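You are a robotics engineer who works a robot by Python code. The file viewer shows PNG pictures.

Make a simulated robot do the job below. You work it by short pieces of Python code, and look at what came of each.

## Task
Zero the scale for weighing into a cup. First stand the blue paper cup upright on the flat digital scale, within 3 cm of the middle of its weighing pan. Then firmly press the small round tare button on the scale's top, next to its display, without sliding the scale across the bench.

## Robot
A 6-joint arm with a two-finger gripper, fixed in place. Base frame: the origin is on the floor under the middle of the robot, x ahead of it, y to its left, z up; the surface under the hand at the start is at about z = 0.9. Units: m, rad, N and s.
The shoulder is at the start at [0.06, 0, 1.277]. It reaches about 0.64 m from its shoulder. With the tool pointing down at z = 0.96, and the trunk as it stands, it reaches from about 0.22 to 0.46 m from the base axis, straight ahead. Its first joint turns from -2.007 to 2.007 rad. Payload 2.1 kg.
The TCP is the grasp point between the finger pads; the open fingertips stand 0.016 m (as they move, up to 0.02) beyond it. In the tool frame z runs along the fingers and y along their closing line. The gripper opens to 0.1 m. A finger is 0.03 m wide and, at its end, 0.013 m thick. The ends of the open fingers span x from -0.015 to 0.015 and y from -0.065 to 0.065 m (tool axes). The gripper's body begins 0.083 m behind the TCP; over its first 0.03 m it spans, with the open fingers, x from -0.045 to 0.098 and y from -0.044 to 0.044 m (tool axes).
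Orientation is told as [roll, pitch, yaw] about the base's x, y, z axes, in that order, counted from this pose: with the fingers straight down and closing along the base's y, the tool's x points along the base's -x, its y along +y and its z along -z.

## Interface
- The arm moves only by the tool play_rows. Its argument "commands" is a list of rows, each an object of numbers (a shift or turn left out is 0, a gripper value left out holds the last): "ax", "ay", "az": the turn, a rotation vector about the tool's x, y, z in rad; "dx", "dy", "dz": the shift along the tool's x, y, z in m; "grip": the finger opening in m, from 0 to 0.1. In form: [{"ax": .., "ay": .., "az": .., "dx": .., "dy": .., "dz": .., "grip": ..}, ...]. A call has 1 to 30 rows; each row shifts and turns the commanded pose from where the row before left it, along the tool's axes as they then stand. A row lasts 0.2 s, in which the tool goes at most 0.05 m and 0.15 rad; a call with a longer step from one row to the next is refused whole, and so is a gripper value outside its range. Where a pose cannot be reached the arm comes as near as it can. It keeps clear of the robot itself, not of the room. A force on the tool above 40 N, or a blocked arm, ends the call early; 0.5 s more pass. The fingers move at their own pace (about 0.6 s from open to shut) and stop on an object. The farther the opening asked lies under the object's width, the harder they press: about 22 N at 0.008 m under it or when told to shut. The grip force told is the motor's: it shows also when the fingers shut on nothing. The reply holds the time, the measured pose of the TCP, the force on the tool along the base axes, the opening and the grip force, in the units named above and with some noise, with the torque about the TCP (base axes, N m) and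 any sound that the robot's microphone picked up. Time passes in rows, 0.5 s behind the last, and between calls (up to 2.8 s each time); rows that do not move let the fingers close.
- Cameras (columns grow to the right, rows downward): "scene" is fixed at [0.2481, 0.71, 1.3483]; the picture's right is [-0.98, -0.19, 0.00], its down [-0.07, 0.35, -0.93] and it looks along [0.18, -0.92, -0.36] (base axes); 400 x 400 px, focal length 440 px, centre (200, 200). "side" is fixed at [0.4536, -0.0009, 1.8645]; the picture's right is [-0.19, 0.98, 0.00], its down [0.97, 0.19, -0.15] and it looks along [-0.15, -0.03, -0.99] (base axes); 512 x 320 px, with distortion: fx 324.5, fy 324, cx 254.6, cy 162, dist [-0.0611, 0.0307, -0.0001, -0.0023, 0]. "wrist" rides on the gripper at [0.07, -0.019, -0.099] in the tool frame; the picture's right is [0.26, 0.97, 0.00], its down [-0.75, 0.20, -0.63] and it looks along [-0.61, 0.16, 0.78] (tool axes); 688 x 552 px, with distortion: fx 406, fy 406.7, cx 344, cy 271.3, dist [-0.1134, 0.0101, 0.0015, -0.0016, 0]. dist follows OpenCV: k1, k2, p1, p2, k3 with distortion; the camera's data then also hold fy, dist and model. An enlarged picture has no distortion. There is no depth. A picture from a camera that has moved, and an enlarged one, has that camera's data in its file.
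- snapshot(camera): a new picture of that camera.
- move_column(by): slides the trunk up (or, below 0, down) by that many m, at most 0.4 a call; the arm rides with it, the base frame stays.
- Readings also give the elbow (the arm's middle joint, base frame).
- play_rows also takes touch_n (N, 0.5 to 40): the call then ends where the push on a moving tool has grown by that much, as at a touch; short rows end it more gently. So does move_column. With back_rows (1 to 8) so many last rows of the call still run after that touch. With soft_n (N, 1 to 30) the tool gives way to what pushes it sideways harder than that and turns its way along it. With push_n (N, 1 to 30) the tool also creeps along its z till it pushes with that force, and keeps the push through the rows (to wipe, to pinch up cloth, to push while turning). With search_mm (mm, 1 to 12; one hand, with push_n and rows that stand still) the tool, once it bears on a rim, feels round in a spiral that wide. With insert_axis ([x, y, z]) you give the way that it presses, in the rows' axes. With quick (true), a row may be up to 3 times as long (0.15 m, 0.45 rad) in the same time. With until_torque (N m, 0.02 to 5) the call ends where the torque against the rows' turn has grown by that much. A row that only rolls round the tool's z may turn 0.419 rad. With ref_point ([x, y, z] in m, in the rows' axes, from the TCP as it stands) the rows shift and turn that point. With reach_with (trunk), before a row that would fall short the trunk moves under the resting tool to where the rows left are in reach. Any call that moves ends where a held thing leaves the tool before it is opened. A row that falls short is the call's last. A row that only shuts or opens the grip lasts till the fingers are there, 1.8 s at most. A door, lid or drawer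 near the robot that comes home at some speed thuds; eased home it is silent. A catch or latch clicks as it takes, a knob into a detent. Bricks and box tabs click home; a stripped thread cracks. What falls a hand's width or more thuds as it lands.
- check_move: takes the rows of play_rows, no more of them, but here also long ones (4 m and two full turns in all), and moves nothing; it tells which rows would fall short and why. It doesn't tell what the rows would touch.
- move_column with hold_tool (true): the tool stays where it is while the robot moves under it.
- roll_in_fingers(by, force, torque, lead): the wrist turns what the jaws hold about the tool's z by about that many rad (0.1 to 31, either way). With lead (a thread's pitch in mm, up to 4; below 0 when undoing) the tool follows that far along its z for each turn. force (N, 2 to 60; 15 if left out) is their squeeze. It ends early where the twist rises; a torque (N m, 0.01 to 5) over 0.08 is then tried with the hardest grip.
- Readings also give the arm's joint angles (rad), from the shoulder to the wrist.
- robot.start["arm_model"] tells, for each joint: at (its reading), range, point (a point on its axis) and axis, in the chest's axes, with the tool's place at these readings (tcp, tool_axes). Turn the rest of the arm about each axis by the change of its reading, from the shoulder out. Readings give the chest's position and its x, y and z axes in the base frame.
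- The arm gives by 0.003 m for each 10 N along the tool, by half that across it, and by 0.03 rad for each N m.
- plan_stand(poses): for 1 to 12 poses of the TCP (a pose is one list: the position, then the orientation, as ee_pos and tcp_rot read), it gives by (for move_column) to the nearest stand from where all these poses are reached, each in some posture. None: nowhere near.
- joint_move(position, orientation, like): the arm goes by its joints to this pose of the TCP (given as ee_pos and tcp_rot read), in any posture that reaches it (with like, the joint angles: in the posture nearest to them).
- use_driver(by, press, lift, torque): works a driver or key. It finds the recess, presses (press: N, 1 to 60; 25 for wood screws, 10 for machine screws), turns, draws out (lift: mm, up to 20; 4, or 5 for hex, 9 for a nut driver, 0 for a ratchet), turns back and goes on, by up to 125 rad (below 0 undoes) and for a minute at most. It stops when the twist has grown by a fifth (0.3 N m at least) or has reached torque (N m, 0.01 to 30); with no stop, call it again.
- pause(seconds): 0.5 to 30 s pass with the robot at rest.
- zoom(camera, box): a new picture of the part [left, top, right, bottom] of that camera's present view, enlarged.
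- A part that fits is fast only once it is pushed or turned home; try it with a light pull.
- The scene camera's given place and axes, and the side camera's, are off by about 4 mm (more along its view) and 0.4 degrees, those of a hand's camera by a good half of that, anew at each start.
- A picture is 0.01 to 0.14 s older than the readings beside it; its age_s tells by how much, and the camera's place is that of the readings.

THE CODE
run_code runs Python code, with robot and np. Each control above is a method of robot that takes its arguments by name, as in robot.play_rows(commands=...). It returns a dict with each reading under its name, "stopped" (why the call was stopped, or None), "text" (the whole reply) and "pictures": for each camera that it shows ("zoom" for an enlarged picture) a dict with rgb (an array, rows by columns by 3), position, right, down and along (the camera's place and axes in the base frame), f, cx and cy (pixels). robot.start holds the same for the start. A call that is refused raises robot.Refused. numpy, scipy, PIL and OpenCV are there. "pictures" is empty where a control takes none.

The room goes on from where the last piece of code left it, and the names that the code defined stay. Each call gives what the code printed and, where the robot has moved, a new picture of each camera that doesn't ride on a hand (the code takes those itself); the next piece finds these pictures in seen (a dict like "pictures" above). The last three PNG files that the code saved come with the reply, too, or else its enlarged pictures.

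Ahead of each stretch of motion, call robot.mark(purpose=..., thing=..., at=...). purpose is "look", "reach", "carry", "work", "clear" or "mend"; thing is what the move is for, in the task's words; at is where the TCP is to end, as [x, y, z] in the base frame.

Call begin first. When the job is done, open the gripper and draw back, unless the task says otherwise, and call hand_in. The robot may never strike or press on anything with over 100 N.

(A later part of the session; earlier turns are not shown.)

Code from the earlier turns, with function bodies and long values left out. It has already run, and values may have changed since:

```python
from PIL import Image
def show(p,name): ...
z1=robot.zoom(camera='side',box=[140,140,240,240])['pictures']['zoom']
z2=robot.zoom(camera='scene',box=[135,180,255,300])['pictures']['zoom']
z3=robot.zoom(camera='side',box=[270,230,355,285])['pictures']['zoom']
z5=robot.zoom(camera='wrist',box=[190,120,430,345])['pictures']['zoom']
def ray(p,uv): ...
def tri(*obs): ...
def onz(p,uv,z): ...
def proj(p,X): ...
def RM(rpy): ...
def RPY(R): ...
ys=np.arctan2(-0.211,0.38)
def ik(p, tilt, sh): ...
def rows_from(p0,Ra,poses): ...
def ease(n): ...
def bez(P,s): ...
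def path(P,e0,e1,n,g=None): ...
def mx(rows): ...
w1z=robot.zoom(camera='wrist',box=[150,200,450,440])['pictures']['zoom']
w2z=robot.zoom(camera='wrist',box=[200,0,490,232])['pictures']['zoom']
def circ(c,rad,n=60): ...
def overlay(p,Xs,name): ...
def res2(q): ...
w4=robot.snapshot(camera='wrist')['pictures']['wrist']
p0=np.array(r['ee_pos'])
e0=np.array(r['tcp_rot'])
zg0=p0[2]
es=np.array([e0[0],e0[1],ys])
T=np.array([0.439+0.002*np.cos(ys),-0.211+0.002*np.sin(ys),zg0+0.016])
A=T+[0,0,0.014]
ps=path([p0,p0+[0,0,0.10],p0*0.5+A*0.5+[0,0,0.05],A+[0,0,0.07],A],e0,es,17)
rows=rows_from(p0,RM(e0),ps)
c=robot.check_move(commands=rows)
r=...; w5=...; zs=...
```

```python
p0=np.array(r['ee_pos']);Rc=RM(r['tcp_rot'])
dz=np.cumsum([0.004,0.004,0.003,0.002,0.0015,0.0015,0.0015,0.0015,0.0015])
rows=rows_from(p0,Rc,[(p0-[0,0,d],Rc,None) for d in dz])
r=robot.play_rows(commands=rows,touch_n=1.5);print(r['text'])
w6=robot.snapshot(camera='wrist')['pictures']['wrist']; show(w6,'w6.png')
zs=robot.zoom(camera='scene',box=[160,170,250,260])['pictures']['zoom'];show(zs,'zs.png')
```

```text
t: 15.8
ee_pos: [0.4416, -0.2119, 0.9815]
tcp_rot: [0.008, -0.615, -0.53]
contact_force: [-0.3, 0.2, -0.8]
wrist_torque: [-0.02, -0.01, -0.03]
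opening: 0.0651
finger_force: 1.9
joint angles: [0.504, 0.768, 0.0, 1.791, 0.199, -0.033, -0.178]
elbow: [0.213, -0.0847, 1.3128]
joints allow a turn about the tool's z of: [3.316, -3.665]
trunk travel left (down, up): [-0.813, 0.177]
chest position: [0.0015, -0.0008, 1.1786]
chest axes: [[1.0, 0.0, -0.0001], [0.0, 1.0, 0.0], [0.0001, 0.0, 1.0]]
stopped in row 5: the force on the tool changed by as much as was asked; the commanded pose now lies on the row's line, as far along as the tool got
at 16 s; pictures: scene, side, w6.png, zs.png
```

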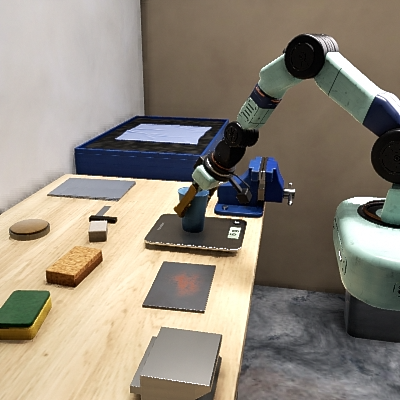

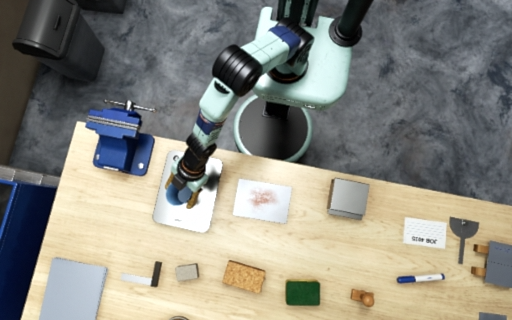

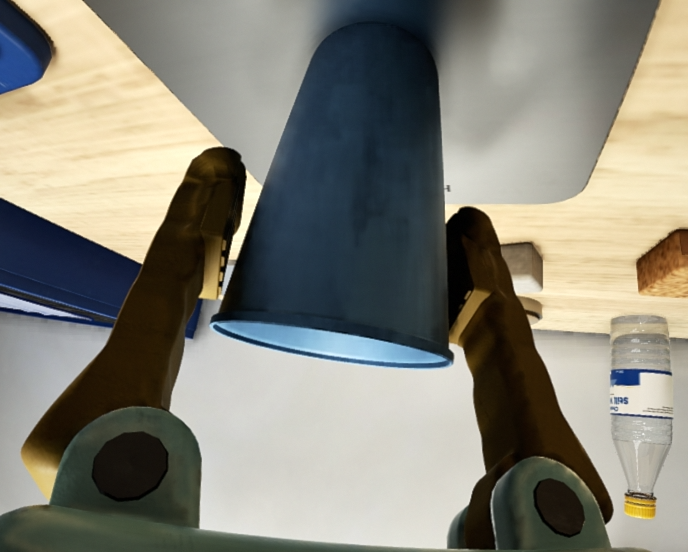

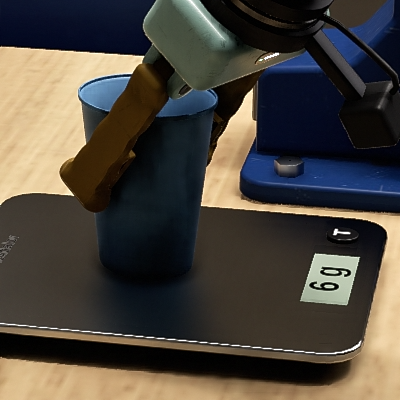

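```python
p0=np.array(r['ee_pos']);e0=np.array(r['tcp_rot']);Rc=RM(e0)
B=np.array([0.341,-0.2665,0.920]);eb=np.array([0,0,-0.53]);H=B+[0,0,0.05]
P=[p0,p0-0.11*Rc[:,2],[0.355,-0.20,1.07],B+[0,0,0.13],H]
n=14
ss=np.linspace(0,1,400);X=np.array([bez(P,s) for s in ss]);L=np.r_[0,np.cumsum(np.linalg.norm(np.diff(X,axis=0),axis=1))];L/=L[-1]
ps=[]
for i,s in enumerate(ease(n)):
    k=np.clip((s-0.03)/0.85,0,1)
    ps.append((bez(P,np.interp(s,L,ss)),RM((1-k)*e0+k*eb),0.0 if i>=7 else None))
cc=np.array([0.4395,-0.211])
cp=np.array([x for z in np.linspace(0,0.093,20) for x in circ([cc[0],cc[1],0.919+z],0.0256+z/0.093*0.012,90)])
def clear(p,R,o):
    F=np.array([p+R@np.array([x,sg*y,z]) for x in (-0.015,0,0.015) for sg in (-1,1) for y in (o/2,o/2+0.015) for z in np.linspace(-0.08,0.02,11)])
    return np.min(np.linalg.norm(F[:,None]-cp[None],axis=2))
for p,R,g in ps: print(p,RPY(R),g,[round(float(clear(p,R,o)),3) for o in (0.1,0.05,0.0)])
rows=[{'grip':0.1}]+rows_from(p0,Rc,ps);print(mx(rows[1:]))
print(robot.check_move(commands=rows)['text'])
```

```text
[ 0.4401 -0.211   0.984 ] [ 0.008 -0.615 -0.53 ] None [0.013, 0.001, 0.001]
[ 0.4353 -0.2085  0.9914] [ 0.0078 -0.5976 -0.53  ] None [0.013, 0.002, 0.001]
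[ 0.4271 -0.2047  1.0037] [ 0.0071 -0.5487 -0.53  ] None [0.012, 0.001, 0.001]
[ 0.4146 -0.2005  1.0204] [ 0.0062 -0.4803 -0.53  ] None [0.009, 0.002, 0.002]
[ 0.4003 -0.1987  1.0362] [ 0.0054 -0.4118 -0.53  ] None [0.014, 0.006, 0.006]
[ 0.3839 -0.2017  1.0493] [ 0.0045 -0.3434 -0.53  ] None [0.025, 0.021, 0.02]
[ 0.3671 -0.2132  1.0541] [ 0.0036 -0.2749 -0.53  ] None [0.028, 0.027, 0.029]
[ 0.3551 -0.2294  1.0478] [ 0.0027 -0.2065 -0.53  ] 0.0 [0.021, 0.022, 0.031]
[ 0.348  -0.2444  1.0345] [ 0.0018 -0.1381 -0.53  ] 0.0 [0.009, 0.02, 0.037]
[ 0.3439 -0.2559  1.0171] [ 0.0009 -0.0696 -0.53  ] 0.0 [0.012, 0.027, 0.047]
[ 0.3418 -0.2633  0.9972] [ 0.     -0.0012 -0.53  ] 0.0 [0.015, 0.032, 0.053]
[ 0.3411 -0.2659  0.9822] [ 0.    0.   -0.53] 0.0 [0.015, 0.033, 0.055]
[ 0.341  -0.2665  0.9731] [ 0.    0.   -0.53] 0.0 [0.016, 0.034, 0.055]
[ 0.341  -0.2665  0.97  ] [ 0.    0.   -0.53] 0.0 [0.016, 0.034, 0.055]
(np.float64(0.02135324508424606), np.float64(0.06844775946036943))
every row is in reach
at 16 s; pictures: scene, side
```

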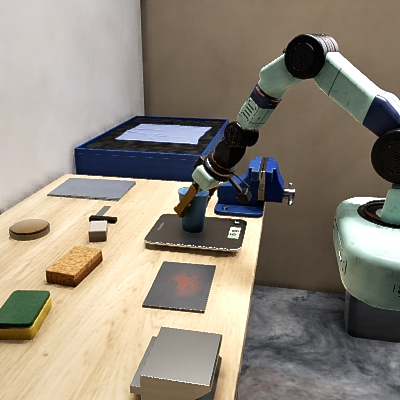

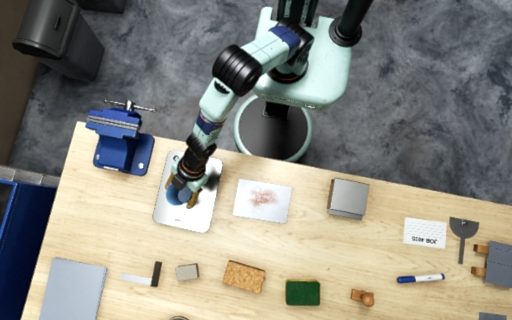

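```python
Q=p0-0.085*Rc[:,2]; eq=np.array([0,-0.42,-0.52])
ps1=path([p0,Q],e0,eq,5)
ps2=path([Q,[0.35,-0.21,1.065],B+[0,0,0.12],H],eq,eb,8,g=0.0)
cl=[min(clear(p,R,o) for o in (0.1,0.05,0.0)) for p,R,g in ps1[-1:]+ps2];print(np.round(cl,3),[round(float(clear(p,R,0.1)),3) for p,R,g in ps1])
assert min(cl)>0.01
rows1=[{'grip':0.1}]+rows_from(p0,Rc,ps1); rows2=rows_from(Q,RM(eq),ps2)
c=robot.check_move(commands=rows1+rows2)['text'];print(c,mx(rows2));assert 'every row' in c
robot.mark(purpose='clear',thing='blue paper cup',at=Q.tolist())
r=robot.play_rows(commands=rows1);print(r['text'])
if not r['stopped']:
    robot.mark(purpose='reach',thing='tare button',at=H.tolist())
    r=robot.play_rows(commands=rows2);print(r['text'])
w7=robot.snapshot(camera='wrist')['pictures']['wrist']; show(w7,'w7.png')
zs=robot.zoom(camera='scene',box=[170,170,260,260])['pictures']['zoom'];show(zs,'zs.png')
w7z=robot.zoom(camera='wrist',box=[220,30,470,230])['pictures']['zoom']; show(w7z,'w7z.png')
```

```text
[0.021 0.023 0.028 0.025 0.013 0.011 0.016 0.017 0.016] [0.012, 0.013, 0.013, 0.026, 0.032]
every row is in reach (np.float64(0.02555033045965994), np.float64(0.070019830358448))
t: 18.0
ee_pos: [0.3973, -0.1883, 1.0519]
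tcp_rot: [0.0, -0.419, -0.501]
contact_force: [-0.3, 0.0, 0.6]
wrist_torque: [0.03, -0.01, -0.01]
opening: 0.0999
finger_force: 0.1
joint angles: [0.513, 0.461, 0.0, 1.812, 0.007, 0.452, -0.016]
elbow: [0.1664, -0.0623, 1.3611]
joints allow a turn about the tool's z of: [2.967, -2.967]
trunk travel left (down, up): [-0.813, 0.177]
chest position: [0.0016, -0.0007, 1.1787]
chest axes: [[1.0, 0.0, -0.0002], [0.0, 1.0, 0.0], [0.0002, 0.0, 1.0]]
t: 20.0
ee_pos: [0.3398, -0.268, 0.9708]
tcp_rot: [0.002, 0.001, -0.511]
contact_force: [-0.3, 0.4, -0.3]
wrist_torque: [0.01, 0.0, -0.01]
opening: 0.0
finger_force: 20.1
joint angles: [0.763, 1.0, 0.0, 1.124, -0.002, 1.019, -0.251]
elbow: [0.2043, -0.1386, 1.271]
joints allow a turn about the tool's z of: [3.142, -2.618]
trunk travel left (down, up): [-0.813, 0.177]
chest position: [0.0015, -0.0008, 1.1787]
chest axes: [[1.0, 0.0, 0.0], [0.0, 1.0, 0.0], [0.0, 0.0, 1.0]]
at 20 s; pictures: scene, side, w7.png, zs.png, w7z.png
```

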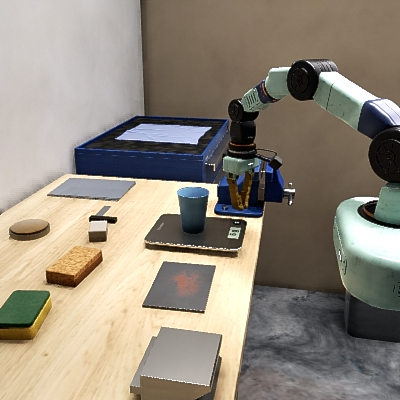

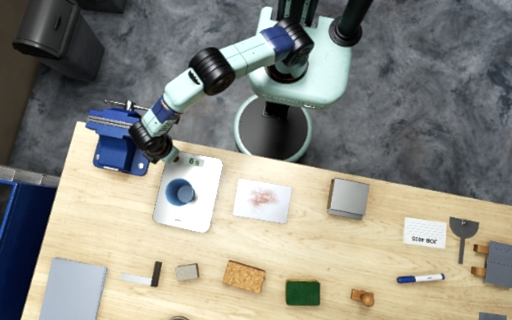

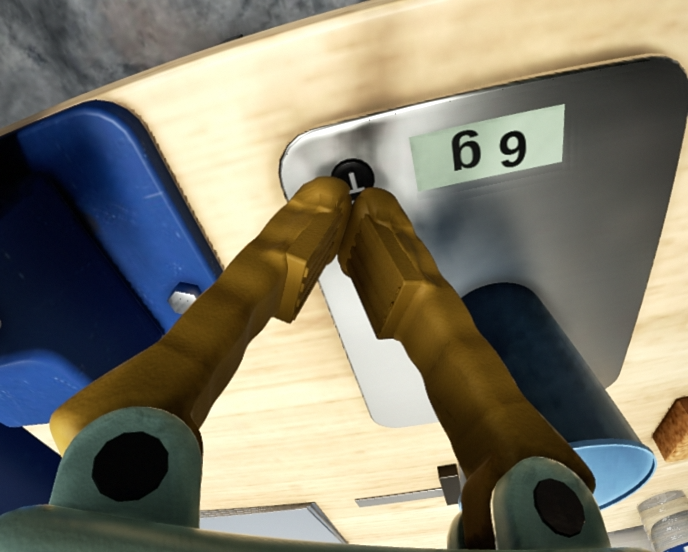

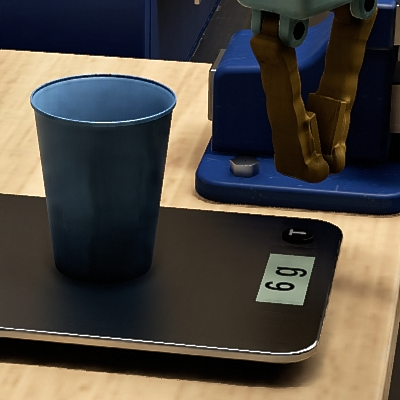

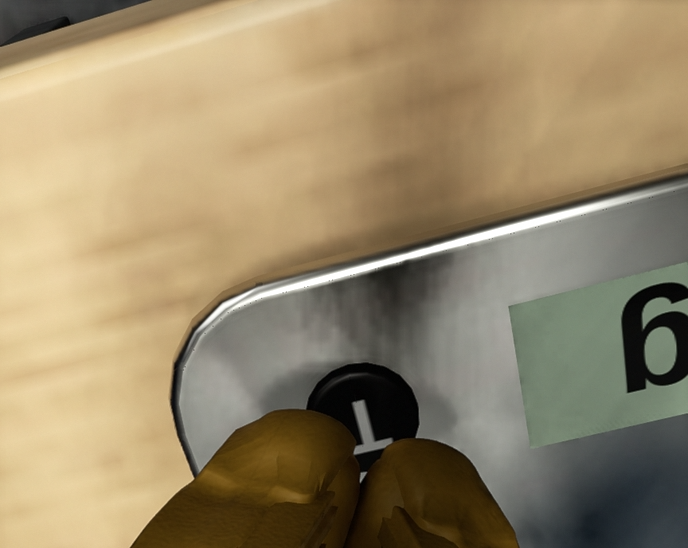

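```python
for z in (0.918,0.920,0.922,0.924): print(z,onz(w7z,(364,424),z),onz(w1z,(193,69),z),onz(z5,(211.5,127),z))
print(tri((w7z,(364,424)),(w1z,(193,69)),(z5,(211.5,127))))
zs=robot.zoom(camera='scene',box=[205,180,272,247])['pictures']['zoom']
pc=np.array(r['ee_pos']);Rc=RM(r['tcp_rot'])
F=[pc+Rc@np.array([x,0,0.02]) for x in (-0.015,0,0.015)]+circ([0.34,-0.267,0.921],0.009,16)
overlay(zs,F,'zs.png');overlay(w7z,F,'o.png')
zt=robot.zoom(camera='side',box=[140,140,240,240])['pictures']['zoom'];show(zt,'zt.png')
```

```text
0.918 [ 0.3435 -0.2654  0.918 ] [ 0.3417 -0.2667  0.918 ] [ 0.3434 -0.2665  0.918 ]
0.92 [ 0.3425 -0.2652  0.92  ] [ 0.3403 -0.2664  0.92  ] [ 0.3424 -0.2662  0.92  ]
0.922 [ 0.3416 -0.265   0.922 ] [ 0.3389 -0.266   0.922 ] [ 0.3414 -0.266   0.922 ]
0.924 [ 0.3406 -0.2648  0.924 ] [ 0.3374 -0.2657  0.924 ] [ 0.3404 -0.2658  0.924 ]
(array([ 0.3465, -0.2669,  0.9118]), [0.001, 0.0008, 0.0002])
at 20 s; pictures: zs.png, o.png, zt.png
```

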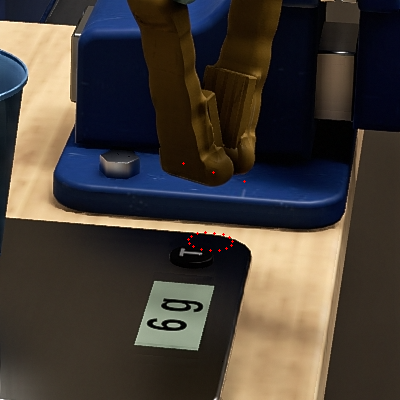

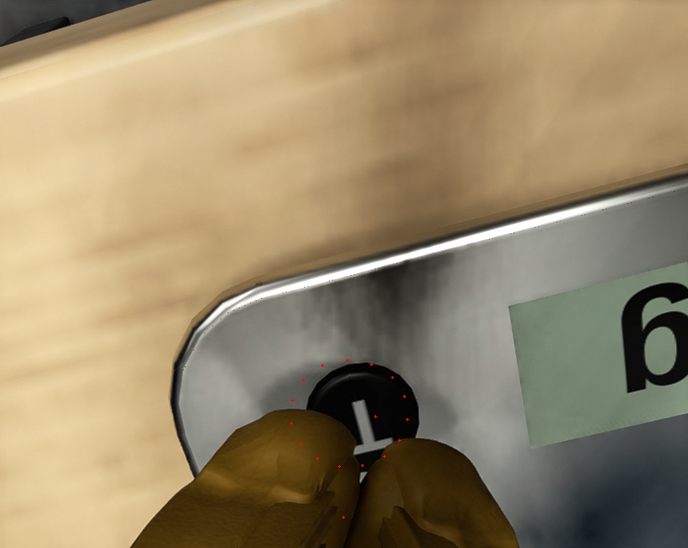

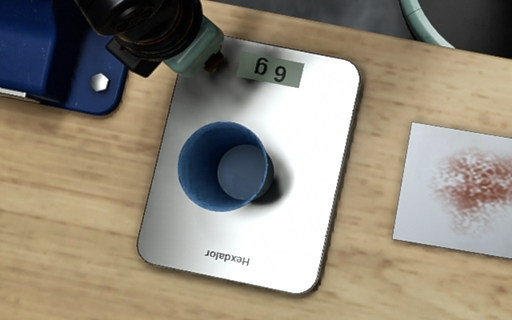

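```python
p0=np.array(r['ee_pos']);Rc=RM(r['tcp_rot'])
bx=np.array([0.3418,-0.2662])
robot.mark(purpose='work',thing='tare button',at=[0.3418,-0.2662,0.939])
dz=np.cumsum([0.0048]*5+[0.002]+[0.001]*12)
ps=[(np.r_[p0[:2]+(bx-p0[:2])*min(1,d/0.018),p0[2]-d],Rc,None) for d in dz]
rows=rows_from(p0,Rc,ps)+[{'dz':0.0},{'dz':-0.004},{'dz':-0.012},{'dz':-0.014}]
r=robot.play_rows(commands=rows,touch_n=8,back_rows=4);print(r['text'])
w8=robot.snapshot(camera='wrist')['pictures']['wrist']; show(w8,'w8.png')
zs=robot.zoom(camera='scene',box=[170,170,260,260])['pictures']['zoom'];show(zs,'zs.png')
```

```text
t: 25.5
ee_pos: [0.3422, -0.2663, 0.9631]
tcp_rot: [-0.002, -0.004, -0.508]
contact_force: [0.3, -0.7, 1.2]
wrist_torque: [0.0, 0.0, 0.0]
opening: 0.0
finger_force: 20.3
joint angles: [0.756, 1.018, 0.0, 1.122, 0.0, 0.998, -0.246]
elbow: [0.2059, -0.1375, 1.2679]
joints allow a turn about the tool's z of: [3.142, -2.618]
trunk travel left (down, up): [-0.813, 0.177]
chest position: [0.0014, -0.0009, 1.1787]
chest axes: [[1.0, 0.0, 0.0], [0.0, 1.0, 0.0001], [0.0, -0.0001, 1.0]]
heard: click
at 25 s; pictures: scene, side, w8.png, zs.png
```

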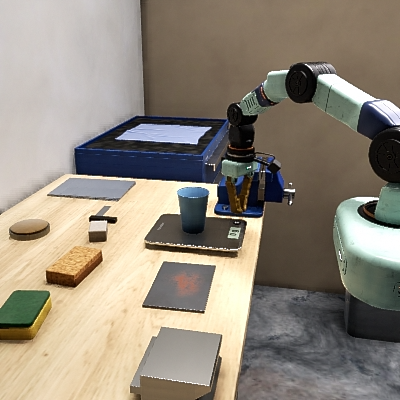

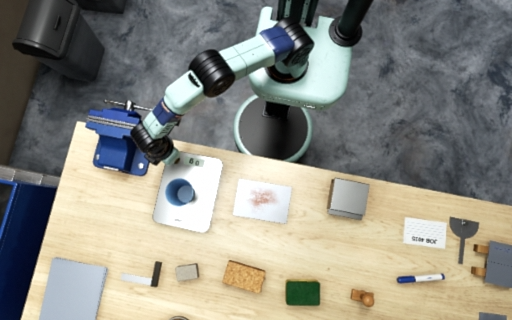

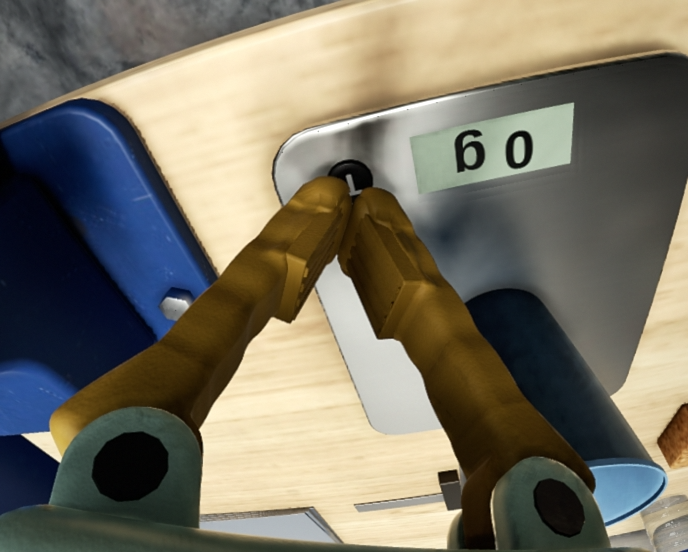

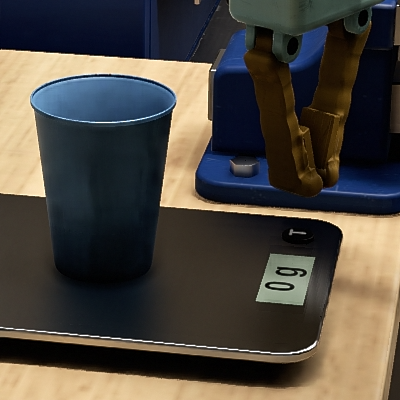

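```python
p0=np.array(r['ee_pos']);e0=np.array(r['tcp_rot'])
E=np.array([0.285,-0.228,1.095])
ps=path([p0,p0+[-0.005,0.003,0.08],E],e0,e0,7)
ps=[(p,R,0.1 if i>=3 else None) for i,(p,R,g) in enumerate(ps)]
rows=rows_from(p0,RM(e0),ps)
c=robot.check_move(commands=rows)['text'];print(c);assert 'every row' in c
robot.mark(purpose='clear',thing='tare button',at=E.tolist())
r=robot.play_rows(commands=rows);print(r['text'])
zt=robot.zoom(camera='side',box=[140,140,240,240])['pictures']['zoom'];show(zt,'zt.png')
zs=robot.zoom(camera='scene',box=[135,180,255,300])['pictures']['zoom'];show(zs,'zs.png')
Image.fromarray(((zt['rgb'].astype(float)+z1['rgb'])/2).astype('uint8')).save('blend.png')
print('cup',onz(zt,(223,166),1.012),'top middle',np.mean([onz(z1,u,0.919) for u in [(187,28),(366,60),(317,298),(133,264)]],axis=0))
```

```text
every row is in reach
t: 27.2
ee_pos: [0.2852, -0.2282, 1.096]
tcp_rot: [-0.001, -0.002, -0.507]
contact_force: [0.6, 0.4, 0.3]
wrist_torque: [0.02, -0.01, 0.03]
opening: 0.1002
finger_force: 0.0
joint angles: [0.791, 0.449, 0.0, 1.497, 0.0, 1.196, -0.283]
elbow: [0.1475, -0.0894, 1.3619]
joints allow a turn about the tool's z of: [3.142, -2.618]
trunk travel left (down, up): [-0.813, 0.177]
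chest position: [0.0016, -0.0008, 1.1787]
chest axes: [[1.0, 0.0, -0.0001], [0.0, 1.0, 0.0], [0.0001, 0.0, 1.0]]
cup [ 0.4398 -0.2048  1.012 ] top middle [ 0.4284 -0.203   0.919 ]
at 27 s; pictures: scene, side, zt.png, zs.png, blend.png
```

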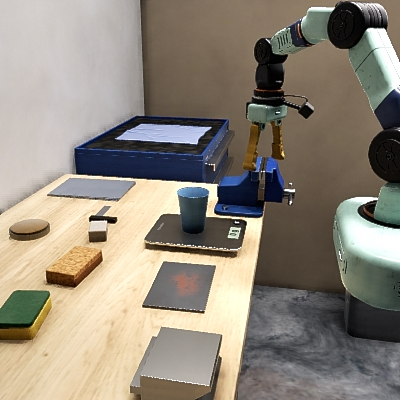

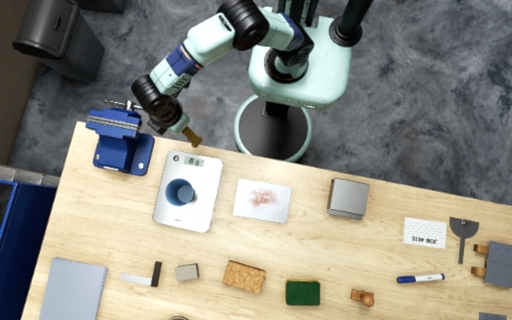

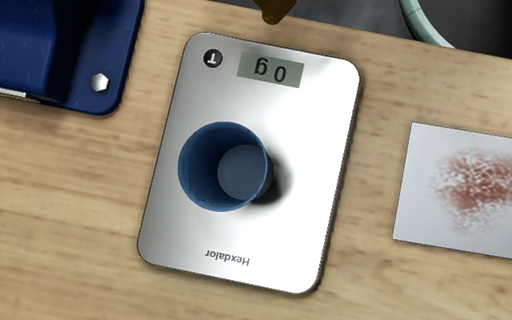

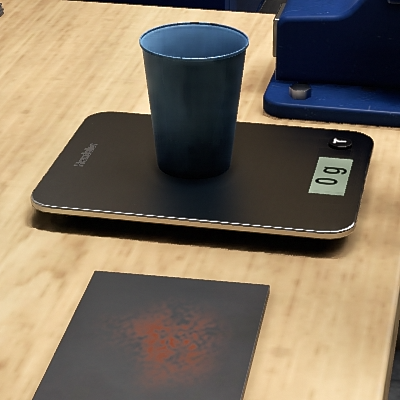

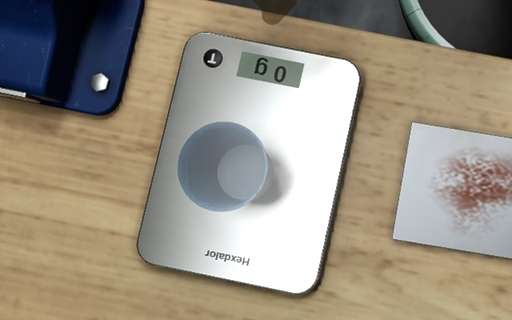

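Request:
hand_in()

```text
Handed in.
```

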